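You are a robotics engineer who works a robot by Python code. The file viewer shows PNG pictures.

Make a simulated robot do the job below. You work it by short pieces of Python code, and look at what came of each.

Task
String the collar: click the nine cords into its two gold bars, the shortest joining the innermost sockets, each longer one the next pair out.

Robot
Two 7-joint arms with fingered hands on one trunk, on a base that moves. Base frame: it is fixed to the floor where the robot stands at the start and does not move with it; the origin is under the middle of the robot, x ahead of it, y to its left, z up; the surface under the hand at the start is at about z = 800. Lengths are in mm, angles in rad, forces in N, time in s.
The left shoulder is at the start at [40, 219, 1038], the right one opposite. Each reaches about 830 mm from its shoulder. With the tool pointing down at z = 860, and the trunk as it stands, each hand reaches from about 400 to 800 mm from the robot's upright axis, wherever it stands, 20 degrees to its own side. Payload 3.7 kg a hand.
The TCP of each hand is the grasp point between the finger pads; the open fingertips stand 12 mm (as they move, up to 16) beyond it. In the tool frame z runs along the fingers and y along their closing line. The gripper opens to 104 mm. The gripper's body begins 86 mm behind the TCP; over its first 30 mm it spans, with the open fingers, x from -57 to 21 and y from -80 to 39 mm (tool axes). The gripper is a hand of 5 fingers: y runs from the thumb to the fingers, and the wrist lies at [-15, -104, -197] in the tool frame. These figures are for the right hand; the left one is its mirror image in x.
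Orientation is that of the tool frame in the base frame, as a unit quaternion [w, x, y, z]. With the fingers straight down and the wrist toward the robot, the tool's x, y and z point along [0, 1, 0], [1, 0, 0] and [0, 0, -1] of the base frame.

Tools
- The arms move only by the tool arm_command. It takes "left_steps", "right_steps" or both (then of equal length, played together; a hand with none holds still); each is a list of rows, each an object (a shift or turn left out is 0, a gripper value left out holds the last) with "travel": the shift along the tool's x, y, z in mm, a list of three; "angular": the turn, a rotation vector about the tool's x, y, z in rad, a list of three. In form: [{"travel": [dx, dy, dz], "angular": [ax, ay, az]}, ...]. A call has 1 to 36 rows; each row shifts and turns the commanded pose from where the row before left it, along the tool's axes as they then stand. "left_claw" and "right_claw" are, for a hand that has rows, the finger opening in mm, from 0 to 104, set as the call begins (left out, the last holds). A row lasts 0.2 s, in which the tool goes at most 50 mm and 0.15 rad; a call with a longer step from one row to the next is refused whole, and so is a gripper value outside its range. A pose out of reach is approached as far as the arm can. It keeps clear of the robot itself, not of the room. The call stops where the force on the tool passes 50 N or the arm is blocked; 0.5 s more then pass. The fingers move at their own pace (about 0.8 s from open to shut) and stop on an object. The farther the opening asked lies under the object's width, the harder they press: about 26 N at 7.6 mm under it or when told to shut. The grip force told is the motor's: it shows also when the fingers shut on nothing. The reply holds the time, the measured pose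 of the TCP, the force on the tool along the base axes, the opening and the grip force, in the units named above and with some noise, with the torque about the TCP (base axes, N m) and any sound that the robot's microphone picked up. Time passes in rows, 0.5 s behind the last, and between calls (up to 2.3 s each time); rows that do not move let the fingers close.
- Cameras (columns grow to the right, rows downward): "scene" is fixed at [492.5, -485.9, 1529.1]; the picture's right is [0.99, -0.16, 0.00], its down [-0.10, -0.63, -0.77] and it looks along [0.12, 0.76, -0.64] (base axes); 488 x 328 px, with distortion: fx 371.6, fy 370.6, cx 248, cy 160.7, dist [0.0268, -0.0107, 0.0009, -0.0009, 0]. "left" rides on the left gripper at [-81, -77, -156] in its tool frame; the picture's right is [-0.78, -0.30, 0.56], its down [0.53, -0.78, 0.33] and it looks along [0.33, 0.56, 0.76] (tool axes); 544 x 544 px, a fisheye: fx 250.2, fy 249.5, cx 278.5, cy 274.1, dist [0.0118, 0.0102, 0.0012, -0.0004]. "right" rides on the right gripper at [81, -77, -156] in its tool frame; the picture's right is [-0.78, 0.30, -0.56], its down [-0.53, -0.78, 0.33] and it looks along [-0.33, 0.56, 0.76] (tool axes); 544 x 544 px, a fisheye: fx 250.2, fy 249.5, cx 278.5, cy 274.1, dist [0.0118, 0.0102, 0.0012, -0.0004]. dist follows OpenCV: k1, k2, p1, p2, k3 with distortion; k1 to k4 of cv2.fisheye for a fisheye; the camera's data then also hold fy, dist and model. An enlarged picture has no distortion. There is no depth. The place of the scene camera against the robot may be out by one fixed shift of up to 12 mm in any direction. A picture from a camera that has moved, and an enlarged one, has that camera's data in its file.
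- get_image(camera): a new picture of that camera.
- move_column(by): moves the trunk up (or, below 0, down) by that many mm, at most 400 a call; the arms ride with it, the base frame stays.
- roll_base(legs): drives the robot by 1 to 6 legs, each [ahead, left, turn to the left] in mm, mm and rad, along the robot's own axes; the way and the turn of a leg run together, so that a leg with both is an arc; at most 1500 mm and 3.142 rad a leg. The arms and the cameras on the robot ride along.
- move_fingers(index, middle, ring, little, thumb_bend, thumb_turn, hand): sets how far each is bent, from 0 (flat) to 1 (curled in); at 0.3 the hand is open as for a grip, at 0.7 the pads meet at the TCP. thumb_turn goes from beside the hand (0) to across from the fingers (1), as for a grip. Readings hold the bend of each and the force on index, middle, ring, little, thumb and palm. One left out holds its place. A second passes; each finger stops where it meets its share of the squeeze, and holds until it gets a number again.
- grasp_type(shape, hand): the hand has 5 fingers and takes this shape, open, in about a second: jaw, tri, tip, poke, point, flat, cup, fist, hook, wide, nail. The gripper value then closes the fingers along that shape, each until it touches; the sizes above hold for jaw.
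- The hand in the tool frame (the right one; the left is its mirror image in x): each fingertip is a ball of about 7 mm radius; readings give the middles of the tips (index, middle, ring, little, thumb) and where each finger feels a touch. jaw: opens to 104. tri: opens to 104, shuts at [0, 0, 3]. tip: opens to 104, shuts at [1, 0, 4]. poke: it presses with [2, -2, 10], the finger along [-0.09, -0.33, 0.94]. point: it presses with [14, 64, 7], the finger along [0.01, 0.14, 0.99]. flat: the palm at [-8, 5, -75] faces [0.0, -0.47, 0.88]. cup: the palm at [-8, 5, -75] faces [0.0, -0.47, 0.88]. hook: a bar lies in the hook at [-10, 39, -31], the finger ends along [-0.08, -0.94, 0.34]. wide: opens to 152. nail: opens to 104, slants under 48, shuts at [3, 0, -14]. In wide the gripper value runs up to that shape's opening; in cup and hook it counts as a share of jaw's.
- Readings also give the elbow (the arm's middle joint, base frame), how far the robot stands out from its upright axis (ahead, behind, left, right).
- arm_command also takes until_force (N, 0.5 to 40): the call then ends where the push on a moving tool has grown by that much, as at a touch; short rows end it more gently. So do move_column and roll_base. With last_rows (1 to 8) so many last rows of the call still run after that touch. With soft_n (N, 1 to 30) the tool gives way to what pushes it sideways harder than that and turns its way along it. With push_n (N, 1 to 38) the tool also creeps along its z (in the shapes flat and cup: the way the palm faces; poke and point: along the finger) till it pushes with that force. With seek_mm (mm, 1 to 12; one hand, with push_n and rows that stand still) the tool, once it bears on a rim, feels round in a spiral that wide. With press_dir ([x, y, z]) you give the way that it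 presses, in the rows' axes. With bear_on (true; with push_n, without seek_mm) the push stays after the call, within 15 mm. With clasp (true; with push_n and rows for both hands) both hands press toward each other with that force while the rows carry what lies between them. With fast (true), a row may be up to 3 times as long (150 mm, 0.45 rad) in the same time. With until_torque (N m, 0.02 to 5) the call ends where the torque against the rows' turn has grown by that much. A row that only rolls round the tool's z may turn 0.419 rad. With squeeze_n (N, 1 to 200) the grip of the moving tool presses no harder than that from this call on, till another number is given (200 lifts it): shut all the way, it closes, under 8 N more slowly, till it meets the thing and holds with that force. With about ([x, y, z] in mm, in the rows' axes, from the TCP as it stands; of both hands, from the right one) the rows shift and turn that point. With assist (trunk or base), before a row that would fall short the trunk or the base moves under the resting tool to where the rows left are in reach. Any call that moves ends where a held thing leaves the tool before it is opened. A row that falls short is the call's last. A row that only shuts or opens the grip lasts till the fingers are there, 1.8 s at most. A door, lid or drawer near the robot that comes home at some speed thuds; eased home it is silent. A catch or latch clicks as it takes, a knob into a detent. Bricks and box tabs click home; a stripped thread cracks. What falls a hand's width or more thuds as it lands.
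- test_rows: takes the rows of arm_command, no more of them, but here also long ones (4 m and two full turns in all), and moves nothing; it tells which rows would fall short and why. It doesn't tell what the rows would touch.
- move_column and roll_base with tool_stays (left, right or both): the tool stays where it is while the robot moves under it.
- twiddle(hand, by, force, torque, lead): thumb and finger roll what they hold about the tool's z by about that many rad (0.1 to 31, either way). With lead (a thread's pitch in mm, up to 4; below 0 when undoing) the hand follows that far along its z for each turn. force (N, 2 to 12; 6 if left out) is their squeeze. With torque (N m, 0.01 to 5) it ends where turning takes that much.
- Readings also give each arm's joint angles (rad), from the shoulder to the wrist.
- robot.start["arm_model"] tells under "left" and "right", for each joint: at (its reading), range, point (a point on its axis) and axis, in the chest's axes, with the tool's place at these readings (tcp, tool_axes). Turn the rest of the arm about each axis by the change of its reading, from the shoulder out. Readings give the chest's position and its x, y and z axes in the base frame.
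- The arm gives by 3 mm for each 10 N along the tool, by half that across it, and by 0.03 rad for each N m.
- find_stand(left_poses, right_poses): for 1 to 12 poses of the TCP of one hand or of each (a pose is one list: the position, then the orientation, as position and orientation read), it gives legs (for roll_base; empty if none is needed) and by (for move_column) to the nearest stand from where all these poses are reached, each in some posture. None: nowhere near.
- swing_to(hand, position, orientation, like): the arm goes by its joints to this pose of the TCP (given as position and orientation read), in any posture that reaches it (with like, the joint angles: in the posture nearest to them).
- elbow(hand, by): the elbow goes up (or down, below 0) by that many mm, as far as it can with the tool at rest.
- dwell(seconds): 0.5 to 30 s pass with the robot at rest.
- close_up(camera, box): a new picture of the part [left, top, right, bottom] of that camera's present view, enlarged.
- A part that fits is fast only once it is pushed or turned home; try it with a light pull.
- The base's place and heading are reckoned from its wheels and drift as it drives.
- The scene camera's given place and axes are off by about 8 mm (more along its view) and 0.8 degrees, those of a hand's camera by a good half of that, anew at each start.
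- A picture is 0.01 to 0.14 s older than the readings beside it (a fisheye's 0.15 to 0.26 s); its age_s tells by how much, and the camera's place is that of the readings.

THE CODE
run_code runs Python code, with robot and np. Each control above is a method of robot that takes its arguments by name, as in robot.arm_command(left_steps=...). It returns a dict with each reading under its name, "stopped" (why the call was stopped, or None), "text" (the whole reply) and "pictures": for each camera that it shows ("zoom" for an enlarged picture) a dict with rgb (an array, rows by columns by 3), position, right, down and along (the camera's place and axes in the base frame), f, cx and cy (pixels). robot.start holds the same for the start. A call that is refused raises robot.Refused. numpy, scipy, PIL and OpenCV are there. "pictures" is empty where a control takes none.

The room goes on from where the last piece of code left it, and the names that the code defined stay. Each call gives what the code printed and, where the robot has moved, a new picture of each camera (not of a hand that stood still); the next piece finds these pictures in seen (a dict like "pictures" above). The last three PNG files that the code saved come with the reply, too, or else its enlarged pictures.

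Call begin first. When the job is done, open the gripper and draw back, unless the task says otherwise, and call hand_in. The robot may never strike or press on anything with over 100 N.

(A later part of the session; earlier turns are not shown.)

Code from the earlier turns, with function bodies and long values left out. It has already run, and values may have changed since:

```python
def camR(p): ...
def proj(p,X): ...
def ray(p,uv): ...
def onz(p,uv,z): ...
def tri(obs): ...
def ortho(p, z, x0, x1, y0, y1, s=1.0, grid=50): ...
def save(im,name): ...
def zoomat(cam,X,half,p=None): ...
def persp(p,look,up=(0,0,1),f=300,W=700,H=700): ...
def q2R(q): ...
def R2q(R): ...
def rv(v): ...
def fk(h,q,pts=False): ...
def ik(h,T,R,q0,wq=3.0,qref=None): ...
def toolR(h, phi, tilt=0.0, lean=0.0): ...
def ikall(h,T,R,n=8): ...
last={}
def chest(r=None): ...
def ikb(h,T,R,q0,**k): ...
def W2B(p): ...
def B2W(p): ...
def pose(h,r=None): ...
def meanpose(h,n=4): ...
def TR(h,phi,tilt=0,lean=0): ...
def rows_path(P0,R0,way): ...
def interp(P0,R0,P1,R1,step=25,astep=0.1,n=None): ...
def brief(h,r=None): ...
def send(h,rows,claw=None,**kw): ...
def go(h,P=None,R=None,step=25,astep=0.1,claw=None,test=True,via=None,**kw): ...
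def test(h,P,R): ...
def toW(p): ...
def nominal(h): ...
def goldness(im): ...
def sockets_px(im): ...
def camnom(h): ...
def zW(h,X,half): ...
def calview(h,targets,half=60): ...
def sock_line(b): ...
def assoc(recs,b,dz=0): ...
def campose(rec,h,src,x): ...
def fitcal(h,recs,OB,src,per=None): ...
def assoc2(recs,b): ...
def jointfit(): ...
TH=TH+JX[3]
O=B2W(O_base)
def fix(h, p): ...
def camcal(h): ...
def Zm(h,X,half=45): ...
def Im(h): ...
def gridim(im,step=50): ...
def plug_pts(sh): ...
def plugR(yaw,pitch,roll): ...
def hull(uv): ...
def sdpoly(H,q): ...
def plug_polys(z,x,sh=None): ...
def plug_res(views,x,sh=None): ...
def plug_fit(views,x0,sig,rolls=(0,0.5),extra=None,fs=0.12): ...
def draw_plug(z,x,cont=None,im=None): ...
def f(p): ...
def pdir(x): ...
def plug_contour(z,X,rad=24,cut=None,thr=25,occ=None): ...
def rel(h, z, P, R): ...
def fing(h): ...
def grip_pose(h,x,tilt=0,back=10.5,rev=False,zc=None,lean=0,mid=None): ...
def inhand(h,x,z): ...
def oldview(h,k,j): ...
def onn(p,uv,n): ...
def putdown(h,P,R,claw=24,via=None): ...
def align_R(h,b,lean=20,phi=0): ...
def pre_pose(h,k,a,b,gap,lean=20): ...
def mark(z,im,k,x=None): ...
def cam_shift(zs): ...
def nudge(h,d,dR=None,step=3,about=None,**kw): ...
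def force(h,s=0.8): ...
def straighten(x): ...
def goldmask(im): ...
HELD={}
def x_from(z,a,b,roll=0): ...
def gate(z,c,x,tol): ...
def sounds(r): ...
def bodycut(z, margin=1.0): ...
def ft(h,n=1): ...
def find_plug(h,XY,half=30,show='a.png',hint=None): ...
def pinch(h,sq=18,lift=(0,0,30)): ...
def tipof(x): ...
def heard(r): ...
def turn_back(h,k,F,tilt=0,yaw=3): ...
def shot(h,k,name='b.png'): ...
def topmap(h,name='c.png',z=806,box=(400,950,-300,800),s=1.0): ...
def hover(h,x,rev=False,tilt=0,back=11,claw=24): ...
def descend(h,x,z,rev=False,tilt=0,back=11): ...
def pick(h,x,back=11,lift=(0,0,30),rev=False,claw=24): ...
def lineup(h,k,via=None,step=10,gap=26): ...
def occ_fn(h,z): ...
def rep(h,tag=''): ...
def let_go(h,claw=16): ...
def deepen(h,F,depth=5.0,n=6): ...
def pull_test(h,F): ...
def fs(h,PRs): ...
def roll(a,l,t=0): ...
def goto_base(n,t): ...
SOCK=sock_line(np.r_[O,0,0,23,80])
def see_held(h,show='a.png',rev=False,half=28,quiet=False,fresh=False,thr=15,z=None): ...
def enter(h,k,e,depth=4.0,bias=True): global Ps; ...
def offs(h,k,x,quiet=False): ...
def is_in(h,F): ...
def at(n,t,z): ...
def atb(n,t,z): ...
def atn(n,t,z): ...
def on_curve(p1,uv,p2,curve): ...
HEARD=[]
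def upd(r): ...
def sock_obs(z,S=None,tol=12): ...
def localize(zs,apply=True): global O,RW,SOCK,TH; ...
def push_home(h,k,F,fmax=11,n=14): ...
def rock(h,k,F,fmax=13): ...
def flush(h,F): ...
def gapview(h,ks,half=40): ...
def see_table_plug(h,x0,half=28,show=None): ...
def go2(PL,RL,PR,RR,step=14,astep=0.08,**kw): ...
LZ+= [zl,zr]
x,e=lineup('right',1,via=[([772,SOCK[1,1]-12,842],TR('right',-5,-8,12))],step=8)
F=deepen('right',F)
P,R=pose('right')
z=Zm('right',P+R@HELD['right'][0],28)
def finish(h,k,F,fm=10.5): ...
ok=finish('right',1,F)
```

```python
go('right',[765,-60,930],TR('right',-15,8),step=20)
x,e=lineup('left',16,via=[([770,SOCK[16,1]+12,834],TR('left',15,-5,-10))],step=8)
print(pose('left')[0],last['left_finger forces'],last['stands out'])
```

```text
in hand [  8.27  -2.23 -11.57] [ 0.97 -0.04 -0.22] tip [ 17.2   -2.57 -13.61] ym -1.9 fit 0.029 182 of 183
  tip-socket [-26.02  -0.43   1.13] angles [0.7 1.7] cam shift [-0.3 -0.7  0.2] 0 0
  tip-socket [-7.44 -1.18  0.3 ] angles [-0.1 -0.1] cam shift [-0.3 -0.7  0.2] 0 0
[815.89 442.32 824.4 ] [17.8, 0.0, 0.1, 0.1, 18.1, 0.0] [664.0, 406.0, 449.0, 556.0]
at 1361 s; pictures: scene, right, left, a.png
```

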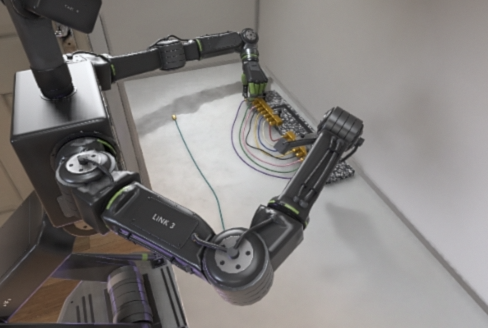

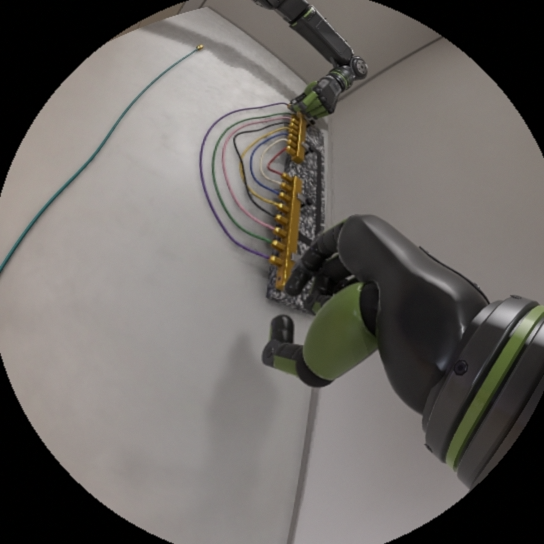

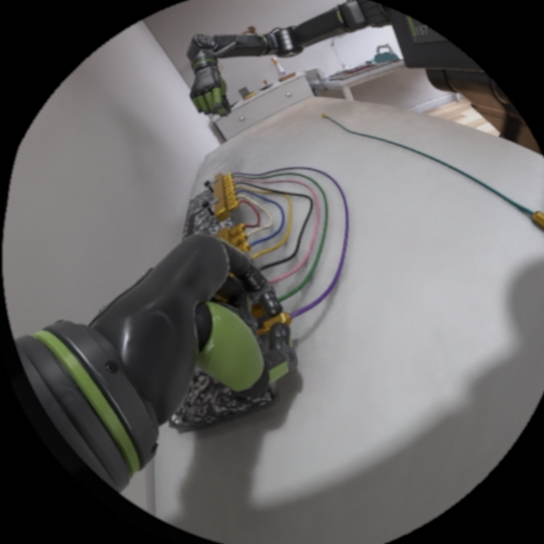

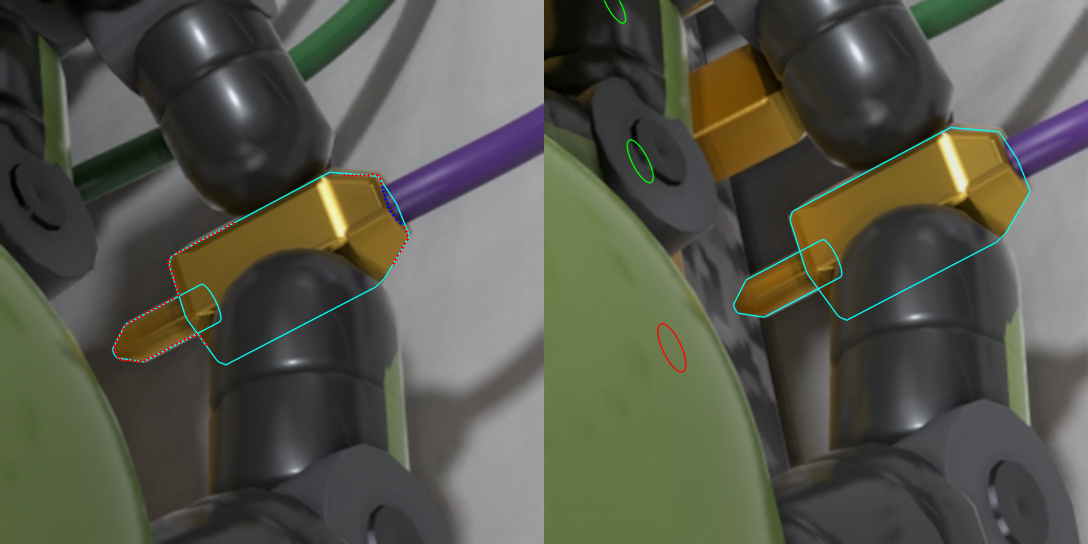

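```python
F,r=enter('left',16,e)
F=deepen('left',F)
shot('left',16)
P,R=pose('left'); z=Zm('left',P+R@HELD['left'][0],28); save(mark(z,z['rgb'],16),'a.png')
```

```text
enter  d=-0.3 F=[ 0.2 -0.   0.1] Tz=0.01 i/t=17.6/18.1
  deepen[] d=-0.3 F=[0.2 0.3 0.1] Tz=0.01 i/t=17.7/18.1
  deepen[] d=-0.6 F=[-0.2  0.3 -0.1] Tz=0.02 i/t=17.6/18.0
  deepen[] d=-0.3 F=[-0.  -0.2 -0.4] Tz=-0.01 i/t=17.6/18.1
  deepen[] d=-0.9 F=[ 0.  -0.1 -0.1] Tz=-0.01 i/t=17.7/18.1
  deepen[] d=-1.5 F=[ 0.  -0.2  0. ] Tz=0.01 i/t=17.6/18.1
  deepen[] d=-0.3 F=[-0.  -0.1 -0.3] Tz=-0.01 i/t=17.6/18.0
at 1375 s; pictures: scene, left, b.png, a.png
```

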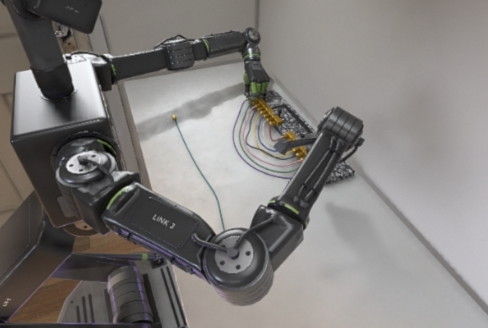

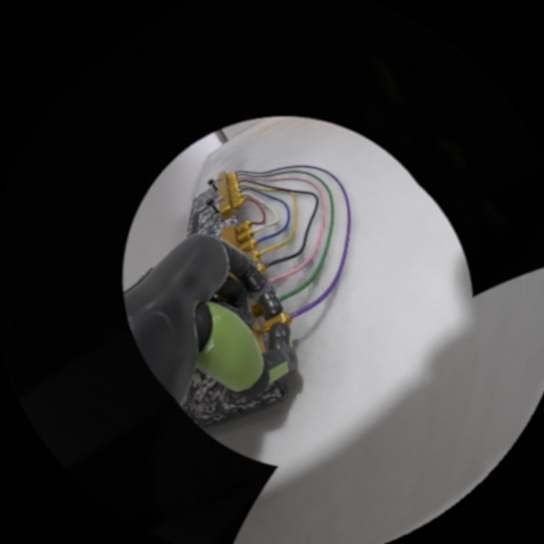

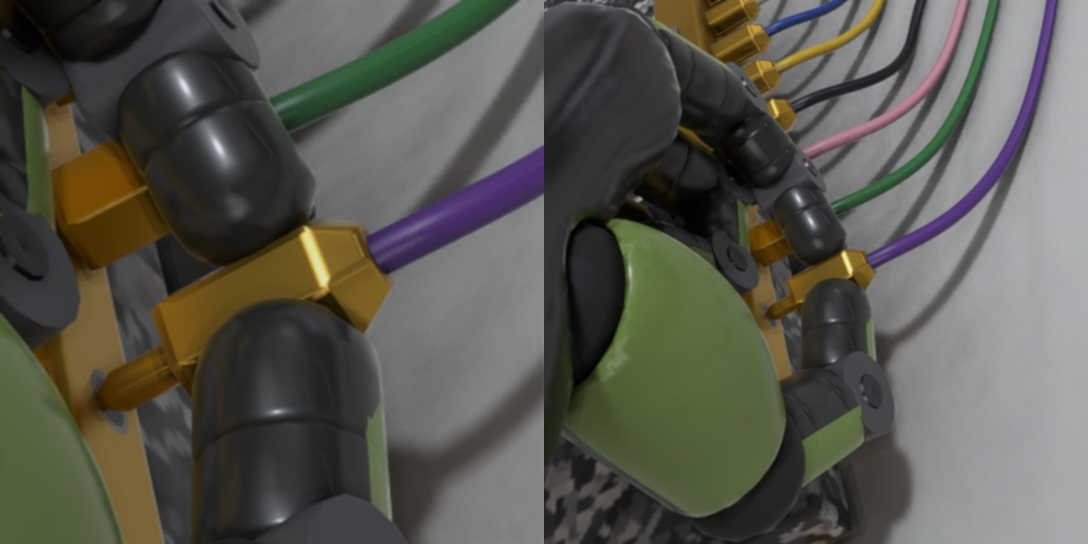

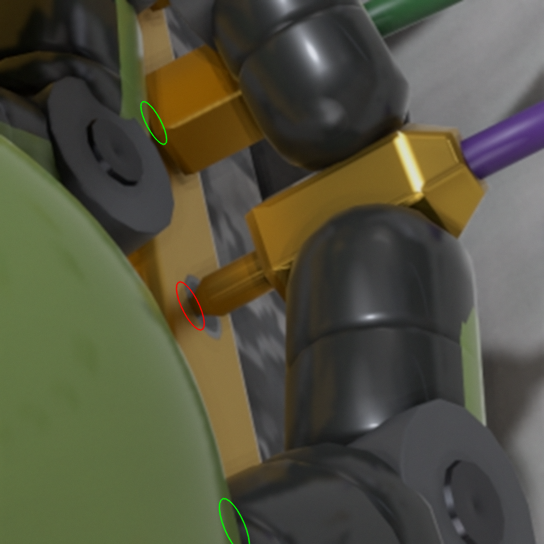

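```python
print(last['text'][:1500])
P,R=pose('left')
print(robot.test_rows(left_steps=rows_path(P,R,interp(P,R,P+[12,0,0],R,2,0.04)))['text'])
print([(j['range']) for j in robot.start['arm_model']['left']['joints']] if 'joints' in robot.start['arm_model']['left'] else robot.start['arm_model']['left'])
```

```text
t: 1374.7
left_position: [670.8, 651.5, 822.9]
left_orientation: [0.134, 0.981, 0.104, -0.089]
left_contact_force: [0.4, 0.2, -0.7]
left_mean force: [-0.14, 0.03, -0.39]
left_ft_torque: [0.01, -0.03, -0.01]
left_width: 3.1
left_finger_force: 17.7
left_shape: nail
left_bend: [0.75, 1.0, 1.0, 1.0, 0.5, 1.0]
left_finger forces: [17.6, 0.1, 0.0, 0.0, 18.0, 0.0]
left_fingertips: [[-3.9, 7.5, -12.4], [8.0, -2.3, -57.7], [25.6, -3.8, -65.2], [37.2, -5.9, -70.3], [-3.7, -11.8, -15.2]]
left_touch: [[-0.7, 2.8, -8.9], -, -, -, [-2.5, -6.9, -9.0]]
left_joint angles: [1.445, 0.353, -1.169, 0.134, 2.037, -1.899, -1.681]
left_elbow: [442.2, 648.9, 1009.6]
right_position: [753.4, 150.8, 929.7]
right_orientation: [0.07, -0.007, 0.998, 0.001]
right_contact_force: [-0.4, 0.1, 0.2]
right_mean force: [0.2, -0.29, -0.1]
right_ft_torque: [0.0, 0.01, 0.0]
right_width: 17.0
right_finger_force: 0.1
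right_shape: nail
right_bend: [0.73, 0.93, 0.95, 0.96, 0.5, 1.0]
right_finger forces: [0.0, 0.0, 0.0, 0.0, 0.0, 0.1]
right_fingertips: [[2.9, 16.2, -14.1], [-9.6, -4.7, -46.3], [-24.9, -6.3, -55.8], [-36.9, -8.7, -61.9], [2.2, -15.8, -15.2]]
right_joint angles: [1.562, 1.052, -1.283, 1.621, 1.922, -1.283, -0.787]
right_elbow: [537.6, -151.7, 1044.9]
trunk travel left (down, up): [-281.0, 191.0]
robot x, y, heading: [198.5, 253.1, 0.281]
stands out: [674.0, 406.0, 449.0, 556.0]
chest position: [201.5, 256.1, 1042.3]
chest axes: [[0.9612, 0.2758, -0.0024], [-0.2758, 0.9612, 0.0005], [0.0024, 0.0002, 1.0]]
left hand would fall short: row 2, 4, 6 (row 2: the arm is stretched; short by 4.0 mm and 0.0 rad; no clear posture reaches the last pose from here; it does with the base 100.0 mm ahead and 0.0 to the left; it does with the tool turned by [0.436, -0.279, 0.017] rad about the base axes; with assist the robot looks for a place from which the rows are in reach)
left fingertips at the last pose, as now bent (base frame): [[683.0, 649.0, 839.0], [699.0, 673.0, 877.0], [716.0, 680.0, 880.0], [728.0, 686.0, 882.0], [680.0, 669.0, 836.0]]
{'at': [0.17855, 1.97816, 0.39741, 1.68459, 1.92039, -1.43292, 0.26215], 'range': [[-1.15192, 2.96706], [-0.40143, 2.56563], [-2.56563, 2.56563], [0.03491, 2.51327], [-2.86234, 2.86234], [-2.00713, 2.00713], [-3.00197, 3.00197]], 'point': [[39.3, 148.5, 0.9], [39.3, 217.0, 1.1], [32.6, 304.3, 38.3], [33.8, 504.9, 135.6], [113.6, 498.6, 188.2], [282.2, 447.4, 281.0], [315.3, 447.5, 237.1]], 'axis': [[0.0, -1.0, -0.0021], [0.984, -0.0004, 0.1783], [0.0706, -0.9174, -0.3917], [0.5318, 0.3669, -0.7633], [-0.8465, 0.2576, -0.466], [-0.2063, -0.9655, -0.159], [-0.6025, -0.0027, 0.7981]], 'slides': [False, False, False, False, False, False, False], 'tcp':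 [386.8, 433.0, 83.8], 'tool_axes': [[-0.0007, 1.0, 0.0029], [1.0, 0.0006, 0.0009], [0.0009, 0.0029, -1.0]]}
at 1375 s; pictures: scene
```

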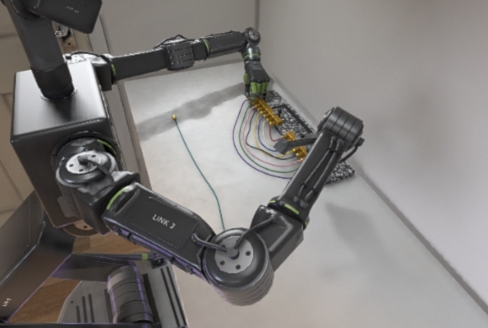

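```python
zr0=Zm('right',SOCK[0],40); print([(i,(onz(zr0,uv,O[2])-SOCK[i]).round(1)) for i,uv in sock_obs(zr0)])
nudge('left',[-14,0,0],step=3)
print(pose('left')[0], B2W(last['robot x, y, heading'][:2]+[0]))
r=upd(robot.roll_base(legs=[[7,52,0]],tool_stays='left'))
print(r['stopped'],sounds(r),pose('left')[0], B2W(last['robot x, y, heading'][:2]+[0]),last['robot x, y, heading'][2]-TH,last['stands out'],last['left_joint angles'])
upd(robot.dwell(seconds=0.5))
zr1=Zm('right',SOCK[0],40); print([(i,(onz(zr1,uv,O[2])-SOCK[i]).round(1)) for i,uv in sock_obs(zr1)])
save(np.hstack([zr0['rgb'],zr1['rgb']]),'a.png')
P,R=pose('left')
print(robot.test_rows(left_steps=rows_path(P,R,interp(P,R,P+[26,0,0],R,2,0.04)))['text'][:300])
```

```text
[(np.int64(0), array([ 0.1, -0.5,  0. ]))]
[810.63 442.46 823.7 ] [260.13 189.2    0.  ]
None [] [810.17 444.88 823.8 ] [270.89 244.25   0.  ] 0.00711644136553774 [652.0, 405.0, 446.0, 555.0] [1.311, 0.565, -1.154, 0.785, 2.136, -1.658, -1.34]
[(np.int64(0), array([-0.3, -0.2,  0. ]))]
every row is in reach
left fingertips at the last pose, as now bent (base frame): [[683.0, 652.0, 839.0], [699.0, 676.0, 876.0], [716.0, 683.0, 879.0], [728.0, 689.0, 881.0], [680.0, 672.0, 835.0]]
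at 1379 s; pictures: scene, right, left, a.png
```

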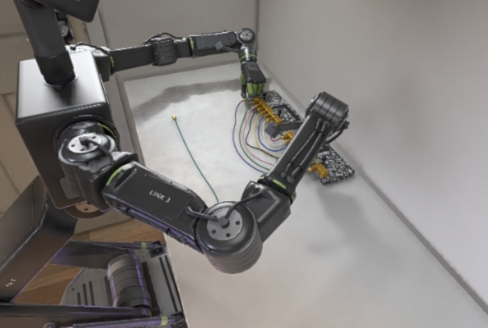

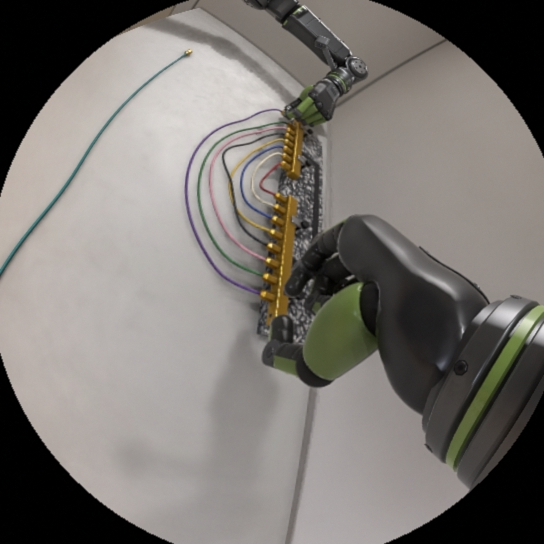

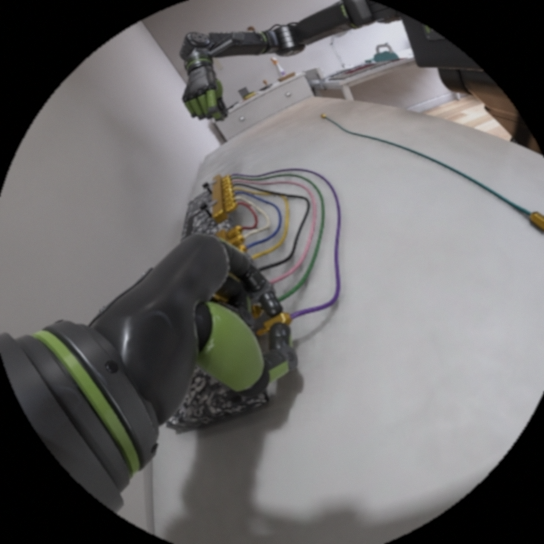

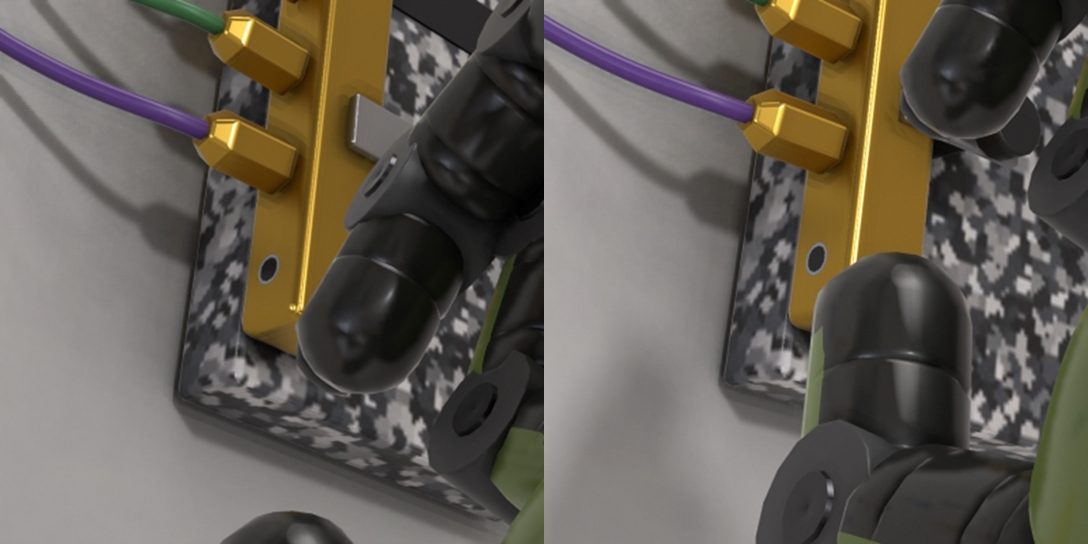

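```python
x,e=lineup('left',16,step=6)
F,r=enter('left',16,e)
F=deepen('left',F)
shot('left',16)
P,R=pose('left'); z=Zm('left',P+R@HELD['left'][0],28); save(mark(z,z['rgb'],16),'a.png'); print(last['stands out'])
```

```text
in hand [  8.28  -2.32 -11.58] [ 0.97 -0.04 -0.22] tip [ 17.21  -2.7  -13.62] ym -1.9 fit 0.024 181 of 182
  tip-socket [-27.86  -1.14  -0.69] angles [ 0.3 -0.3] cam shift [-0.3 -0.7  0.2] 0 0
  tip-socket [-6.16 -0.33 -0.89] angles [-0.2  0.1] cam shift [-0.3 -0.7  0.2] 0 0
  enter STOP d=2.5 F=[-2.  -0.7 -0.1] Tz=0.04 i/t=18.2/17.6
  deepen[] d=2.5 F=[-3.1 -1.8  0.2] Tz=-0.01 i/t=18.8/17.5
  deepen[] d=2.9 F=[-5.9 -1.5  0.3] Tz=0.05 i/t=18.5/18.1
  deepen[] d=3.1 F=[-6.9 -1.7  0.2] Tz=0.07 i/t=18.5/18.4
[667.0, 406.0, 409.0, 556.0]
at 1391 s; pictures: scene, left, b.png, a.png
```

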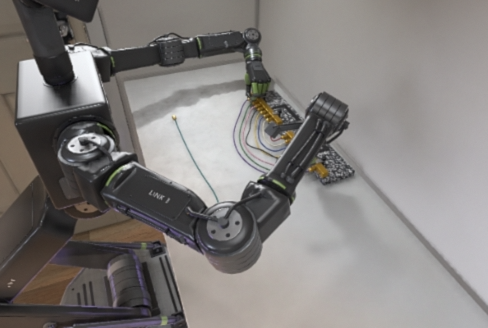

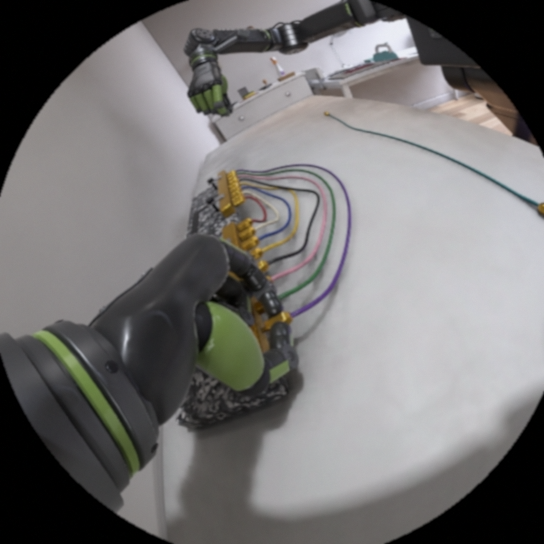

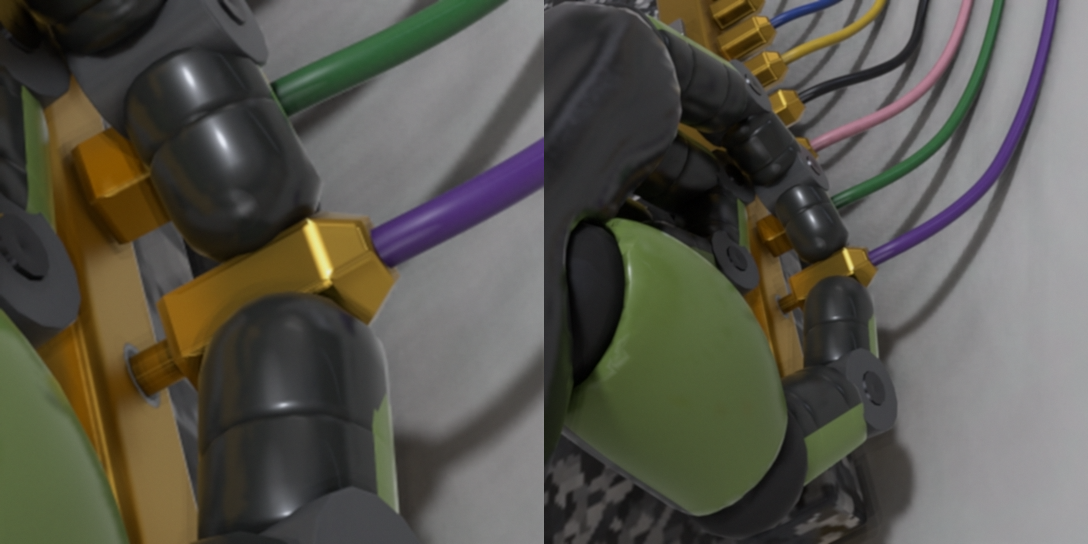

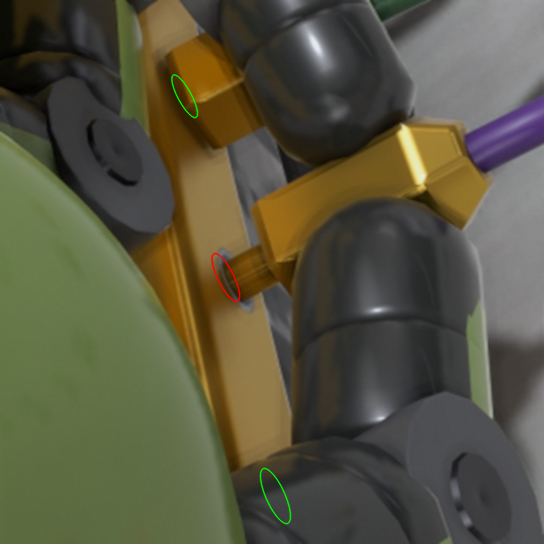

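```python
ok=finish('left',16,F); print(ok,last['stands out'])
```

```text
turn[] d=5.0 F=[-6.7 -1.9 -2.1] Tz=0.00 i/t=19.5/17.3
  turn[] d=5.2 F=[-3.5 -2.1 -2.3] Tz=-0.05 i/t=23.0/18.1
  turn[] d=6.2 F=[-3.  -2.3 -2. ] Tz=-0.03 i/t=23.0/18.6
  turn[] d=6.6 F=[-4.8 -0.9 -1.5] Tz=-0.04 i/t=25.8/19.5
  push d=6.8 F=[-7.5 -1.5 -1.1] Tz=-0.04 i/t=25.6/19.2
  push d=8.4 F=[-8.7 -1.7 -0.6] Tz=-0.04 i/t=22.4/18.3
  push d=8.3 F=[-6.6 -1.3 -0.9] Tz=-0.01 i/t=22.4/18.4
  push d=10.4 F=[-7.3 -0.5 -0.6] Tz=0.01 i/t=22.9/19.0 heard: snap
   [(1403.6, 'heard: snap')]
  flush d=11.0 F=[-7.6 -0.3  0.7] Tz=-0.03 i/t=24.5/19.2
  flush d=11.0 F=[-7.3  0.2  0.8] Tz=-0.01 i/t=24.5/19.2
  flush d=11.0 F=[-8.1  0.4 -0.3] Tz=0.02 i/t=23.6/19.5
  flush d=11.1 F=[-9.5  0.1 -0.3] Tz=0.01 i/t=23.5/19.8
  pull [3.8 1.5 0.1] [10.5 -1.  -1. ]
  open [] [0.6, 0.0, 0.1, 0.0, 0.0, 0.0]
  away []
True [600.0, 409.0, 508.0, 555.0]
at 1422 s; pictures: scene, left, c.png
```

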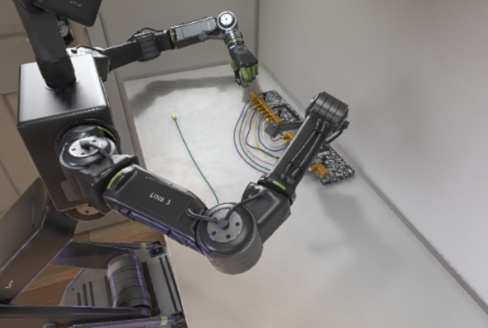

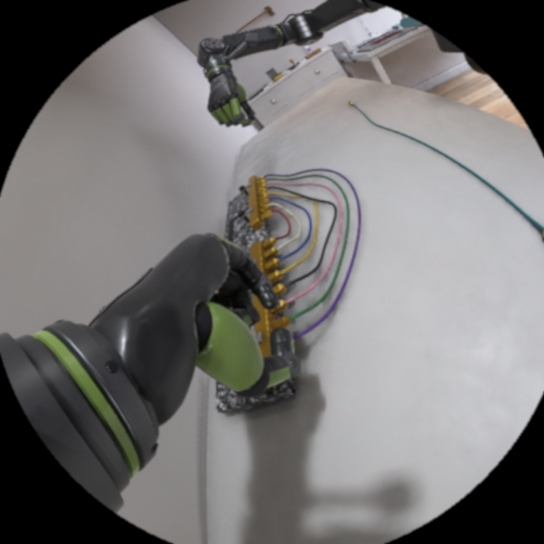

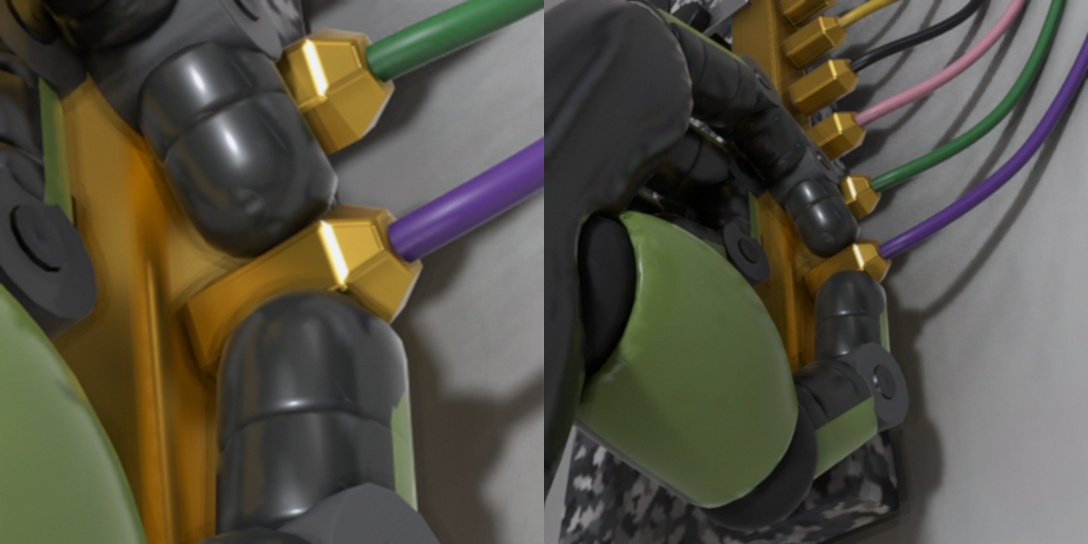

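```python
go('left',[775,450,960],TR('left',15,5),step=20); print(last['stands out'])
goto_base(255,100)
go('left',[720,380,960],TR('left',55,0),step=25); print(last['stands out'])
go('right',[720,-130,960],TR('right',-55,0),step=25); print(last['stands out'])
assert last['stands out'][2]<640
goto_base(55,100)
print(pose('left')[0],pose('right')[0])
topmap('right','a.png',box=(350,950,-300,800)); topmap('left','b.png',box=(350,950,-300,800))
```

```text
[567.0, 407.0, 528.0, 555.0]
  base [251.6 100.1] -0.002 [567.0, 407.0, 527.0, 556.0] []
[558.0, 407.0, 582.0, 555.0]
[524.0, 407.0, 581.0, 568.0]
  base [55.6 98.7] -0.004 [523.0, 407.0, 581.0, 568.0] []
[521.83 380.65 959.  ] [ 523.39 -127.84  959.3 ]
at 1431 s; pictures: scene, right, left, a.png, b.png
```

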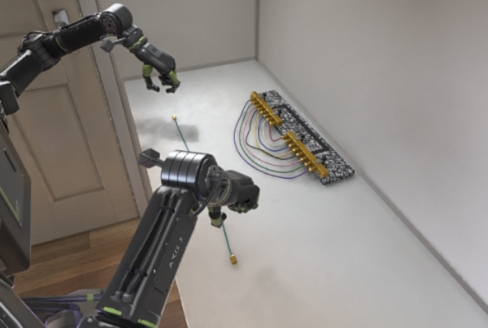

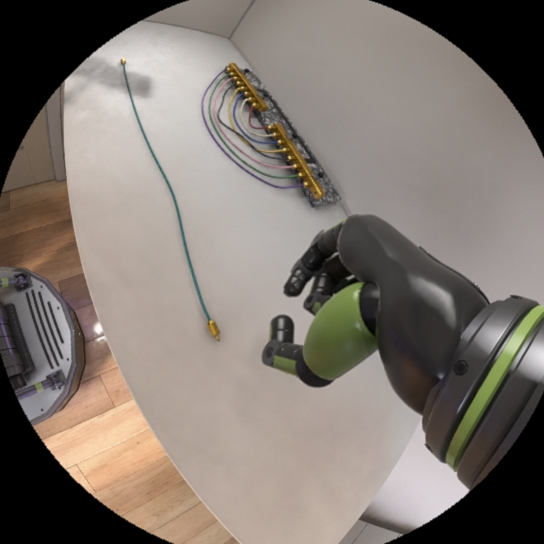

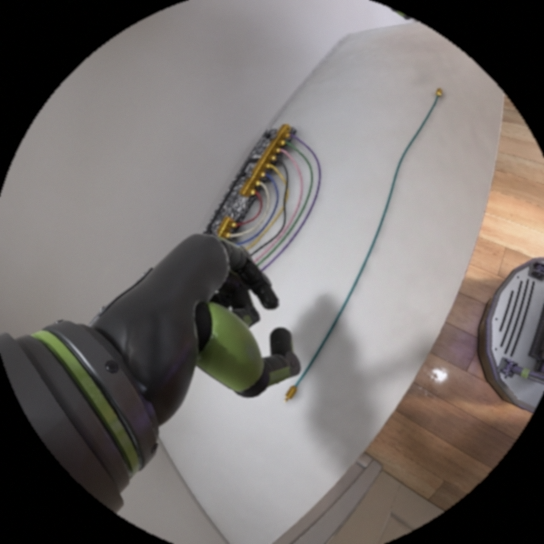

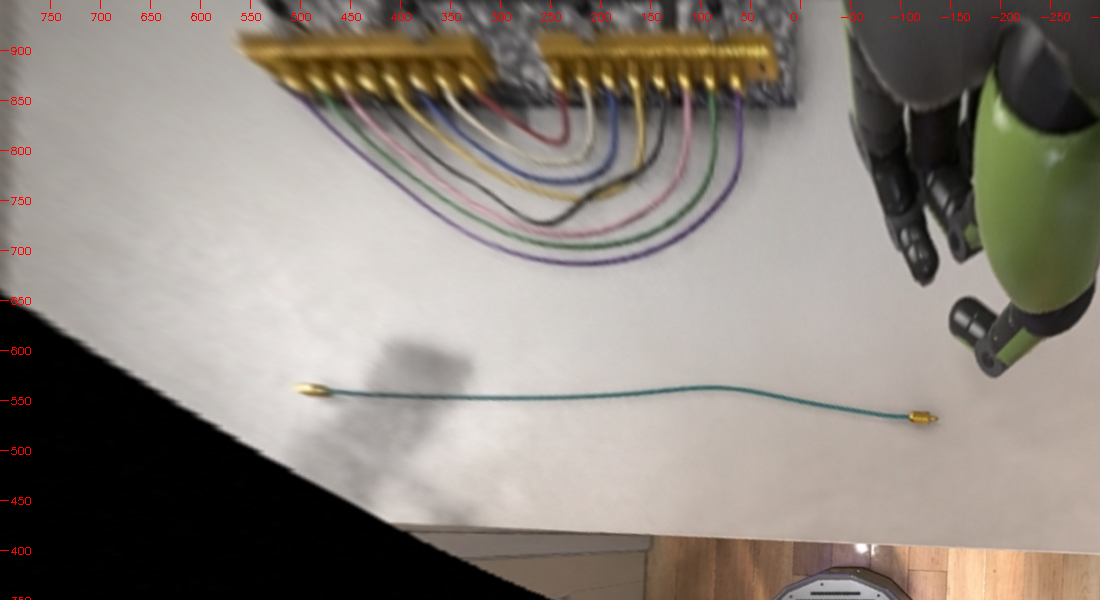

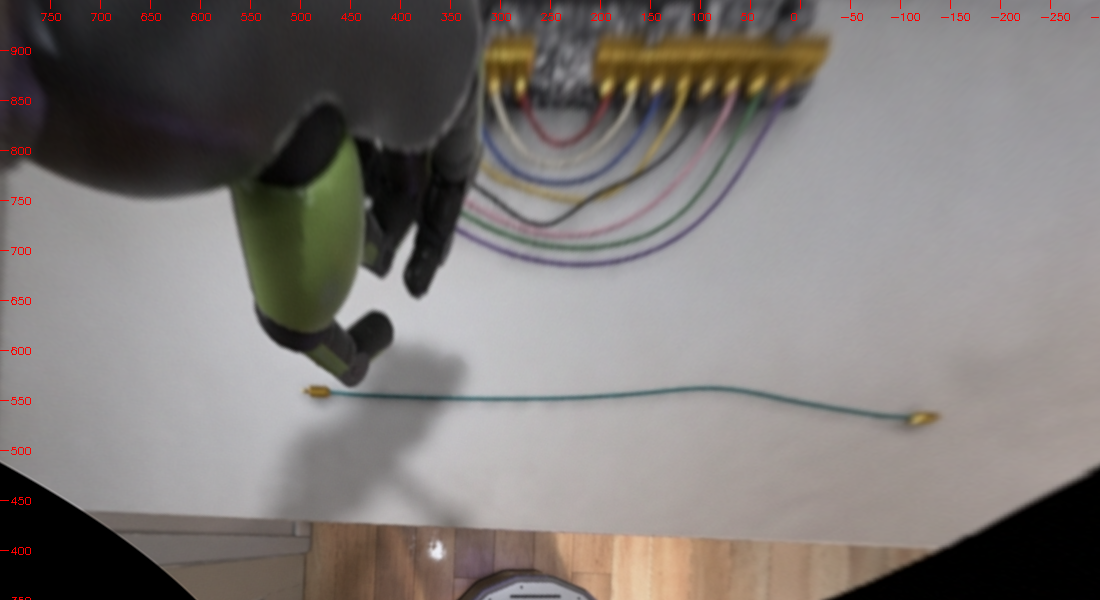

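```python
xr=find_plug('right',[532,-122],hint=-95,show='a.png')
xl=find_plug('left',[558,483],hint=88,show='b.png')
for h,x in(('right',xr),('left',xl)):
    P,R=grip_pose(h,x); print(h,P.round(),test(h,P,R))
```

```text
plug [ 532.5 -129.8] yaw -92.7 fit 0.045 208 of 208
  plug [558.  489.7] yaw 86.8 fit 0.066 143 of 160
right [ 534. -122.  794.] every row is in reach
right fingertips at the last pose, as now bent (base frame): [[562.0, 35.0, 808.0], [545.0, 18.0, 841.0], [546.0, 2.0, 850.0], [548.0, -10.0, 856.0], [531.0, 26.0, 809.0]]
left [558. 482. 794.] every row is in reach
left fingertips at the last pose, as now bent (base frame): [[422.0, 618.0, 808.0], [400.0, 625.0, 842.0], [393.0, 640.0, 850.0], [390.0, 651.0, 857.0], [391.0, 612.0, 810.0]]
at 1431 s; pictures: scene, a.png, b.png
```

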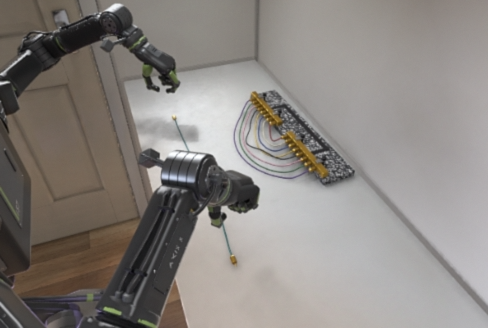

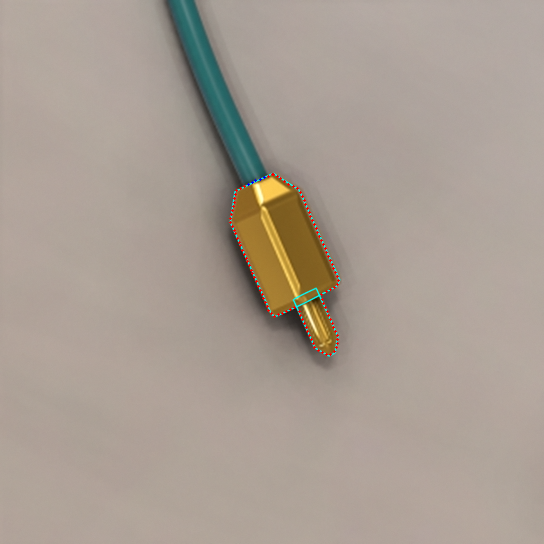

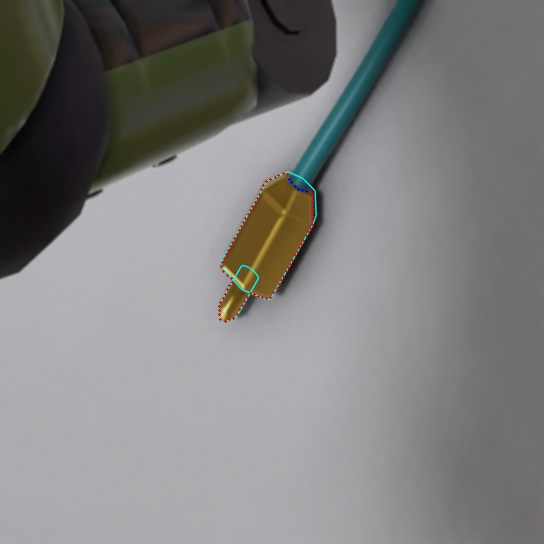

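```python
x,z,a,b=pick('right',xr,back=10.5,lift=(0,15,30)); print(pose('right')[0])
```

```text
hover [ 532.18 -130.03  806.     -1.63   -0.     -0.  ] 0.07 0.99 [530.0, 407.0, 582.0, 542.0]
  lateral corr [-0.9  1.3] fit 0.05 0.85 yaw -93.3 roll 59
  touch z 793.2 True [1.5, 0.0, 0.0, 0.0, 0.1, 0.0]
  shut w=8.6 g=5.0 ff=[5.5, 0.0, 0.0, 0.1, 3.9, 0.0] tips=[4.1, 9.2, -14.2],[3.3, -13.3, -15.4] touch=[[4.1, 8.6, -11.3], None, None, None, [2.9, -8.2, -13.2]]
  held None w=4.6 g=17.8 ff=[16.0, 0.1, 0.0, 0.0, 16.3, 0.0] tips=[4.4, 7.7, -13.3],[2.8, -11.7, -14.7] touch=[[1.1, 2.8, -8.7], None, None, None, [1.4, -7.0, -9.1]]
  in hand [ -7.49  -1.79 -11.49] [-0.98 -0.04 -0.19] tip [-16.48  -2.14 -13.21] ym -1.7 fit 0.026 184 of 186
[ 531.62 -108.76  822.7 ]
at 1444 s; pictures: scene, right, b.png, a.png
```

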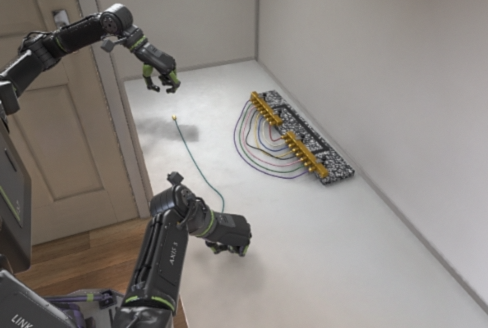

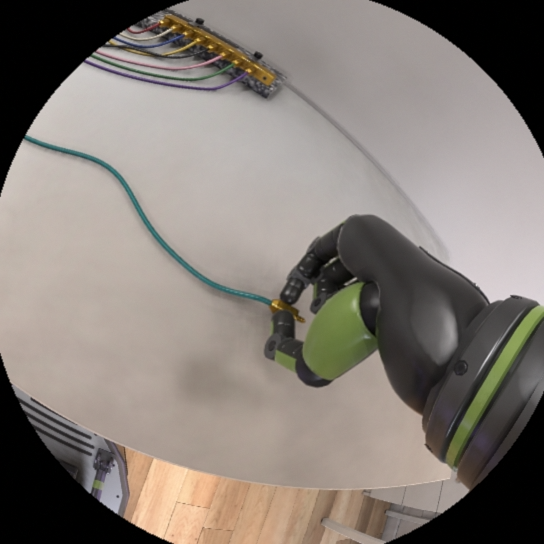

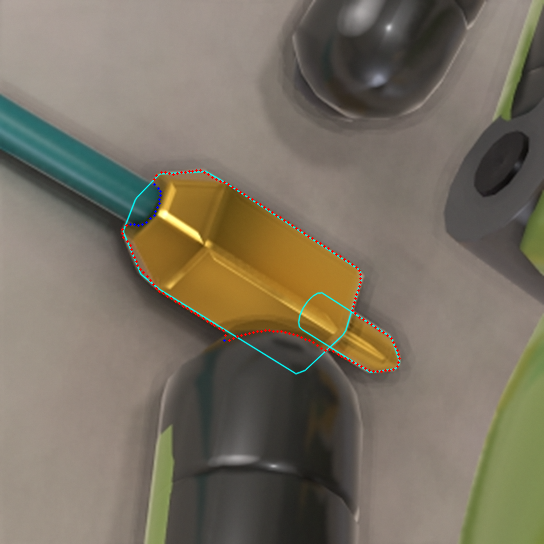

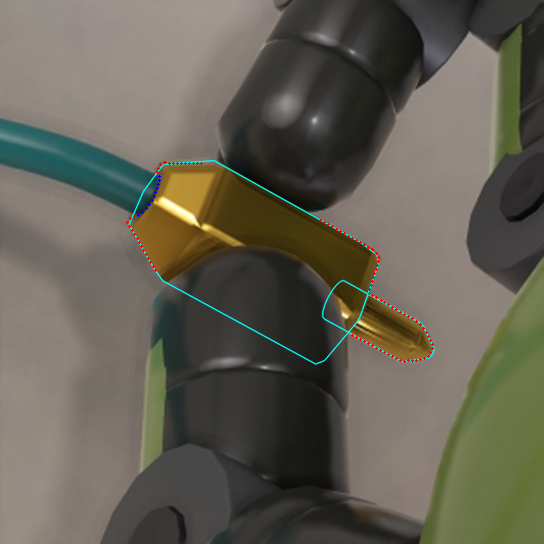

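```python
xl=find_plug('left',xl[:2]-7*pdir(xl)[:2],hint=87,show=None)
x,z,a,b=pick('left',xl,back=11,lift=(0,-15,30)); print(pose('left')[0],last['stands out'])
```

```text
plug [557.4 489.9] yaw 86.8 fit 0.069 145 of 158
  hover [558.16 490.45 806.     1.52  -0.01  -0.01] 0.035 0.92 [554.0, 407.0, 592.0, 537.0]
  lateral corr [ 0.  -0.2] fit 0.05 0.87 yaw 87.2 roll 0
  touch z 792.6 True [2.0, 0.0, 0.0, 0.0, 0.0, 0.0]
  shut w=8.4 g=4.7 ff=[6.6, 0.0, 0.0, 0.0, 6.1, 0.0] tips=[-3.7, 8.3, -13.5],[-2.5, -15.1, -15.8] touch=[[-3.3, 4.3, -11.8], None, None, None, [-3.1, -10.1, -12.7]]
  held None w=1.4 g=17.5 ff=[18.0, 0.0, 0.0, 0.1, 19.0, 0.1] tips=[-4.0, 5.2, -13.3],[-2.4, -13.7, -14.6] touch=[[-1.2, 0.6, -8.0], None, None, None, [-0.9, -9.7, -8.8]]
  in hand [  8.68  -3.95 -11.3 ] [ 0.98 -0.04 -0.17] tip [ 17.7   -4.28 -12.9 ] ym -4.0 fit 0.034 168 of 176
[558.83 464.74 822.8 ] [555.0, 407.0, 589.0, 538.0]
at 1458 s; pictures: scene, left, b.png, a.png
```

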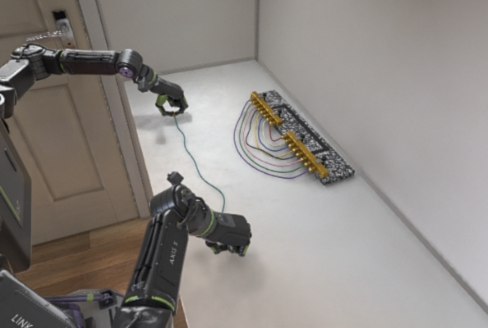

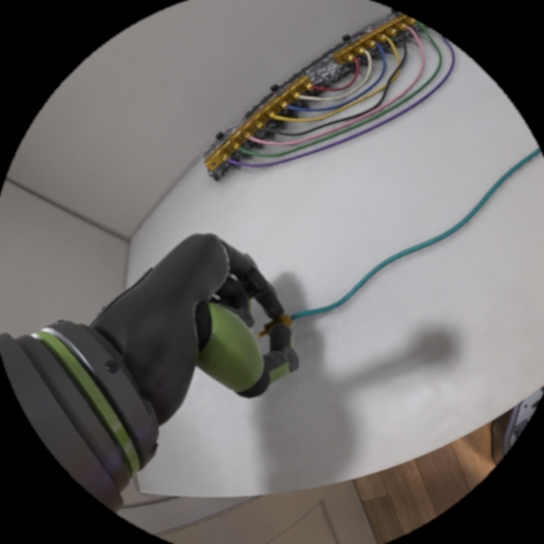

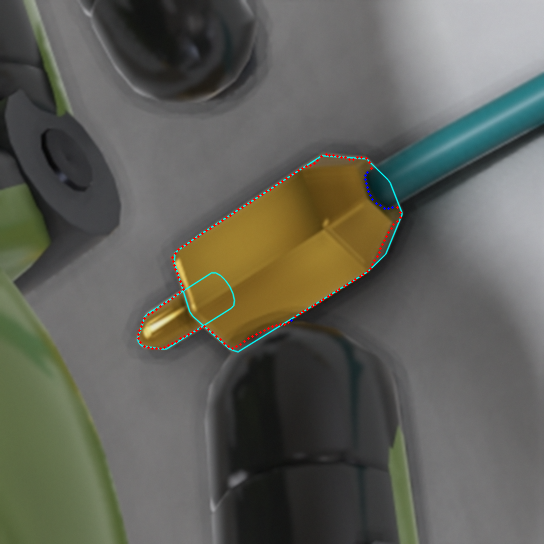

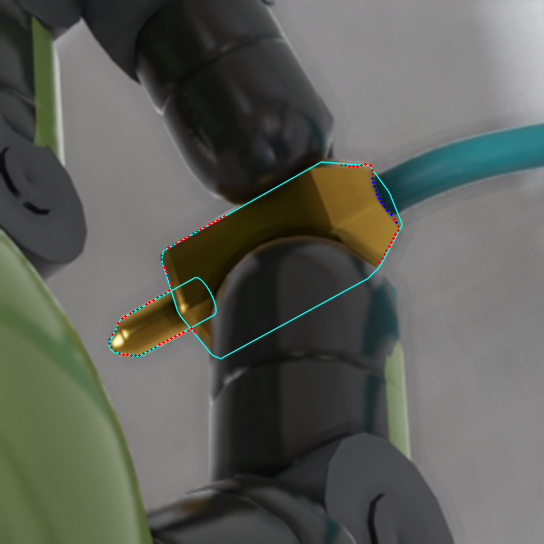

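```python
go2([550,450,880],TR('left',84,0),[528,-120,880],TR('right',-88,0),step=10)
go2([482,378,925],TR('left',72,0),[472,-192,925],TR('right',-75,0),step=12)
assert last['stands out'][2]<605
goto_base(175,110)
goto_base(257,192)
print(pose('left')[0],pose('right')[0],last['left_finger forces'],last['right_finger forces'])
```

```text
[551. 453. 879.] [ 528. -119.  879.] [546.0, 407.0, 590.0, 553.0] 1.6 4.1
   [480. 378. 926.] [ 474. -192.  926.] [475.0, 408.0, 594.0, 597.0] 1.2 3.8
  base [178.  110.1] 0.007 [475.0, 408.0, 594.0, 597.0] []
  base [257.8 194.9] 0.002 [476.0, 407.0, 594.0, 596.0] []
[683.67 473.13 923.1 ] [674.17 -97.71 925.4 ] [19.2, 0.0, 0.0, 0.1, 17.9, 0.0] [17.2, 0.1, 0.1, 0.0, 17.1, 0.0]
at 1467 s; pictures: scene, right, left
```

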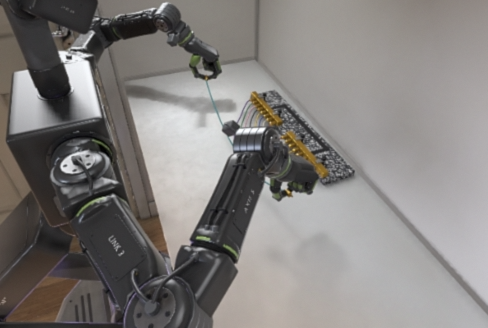

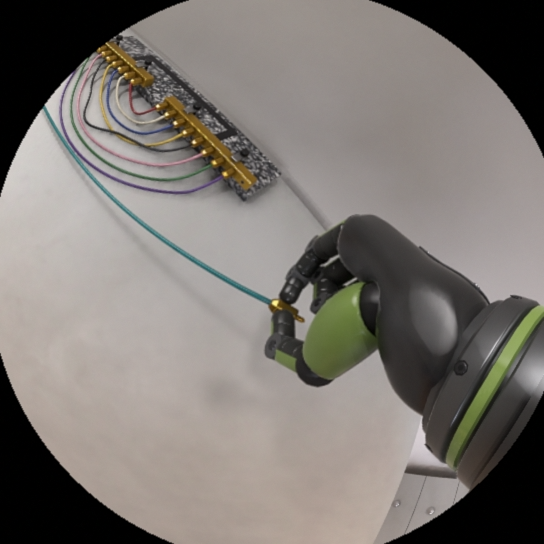

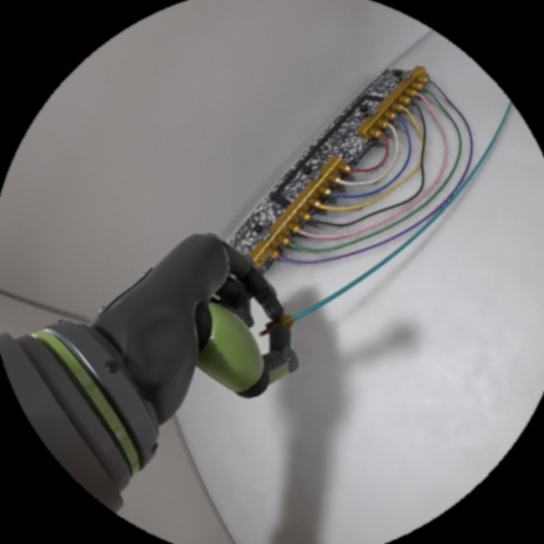

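```python
RL=pose('left')[1]; RR=pose('right')[1]
go2([648,482,922],RL,[648,-86,922],RR,step=8)
go2([645,482,850],RL,[645,-66,850],RR,step=10)
upd(robot.dwell(seconds=0.7))
zl=Zm('left',SOCK[17],40); zr=Zm('right',SOCK[0],40)
for z in(zl,zr): print([(i,(onz(z,uv,O[2])-SOCK[i]).round(1)) for i,uv in sock_obs(z)])
save(np.hstack([zl['rgb'],zr['rgb']]),'a.png'); LZ=[zl,zr]
topmap('right','c.png',box=(400,950,-300,800))
```

```text
[646. 482. 924.] [646. -87. 922.] [441.0, 408.0, 601.0, 599.0] 1.2 3.7
   [647. 481. 850.] [645. -67. 851.] [441.0, 408.0, 602.0, 596.0] 1.2 3.7
[(np.int64(17), array([-1.4,  3.5,  0. ]))]
[(np.int64(0), array([-0.3,  2.8,  0. ]))]
at 1471 s; pictures: scene, right, left, a.png, c.png
```

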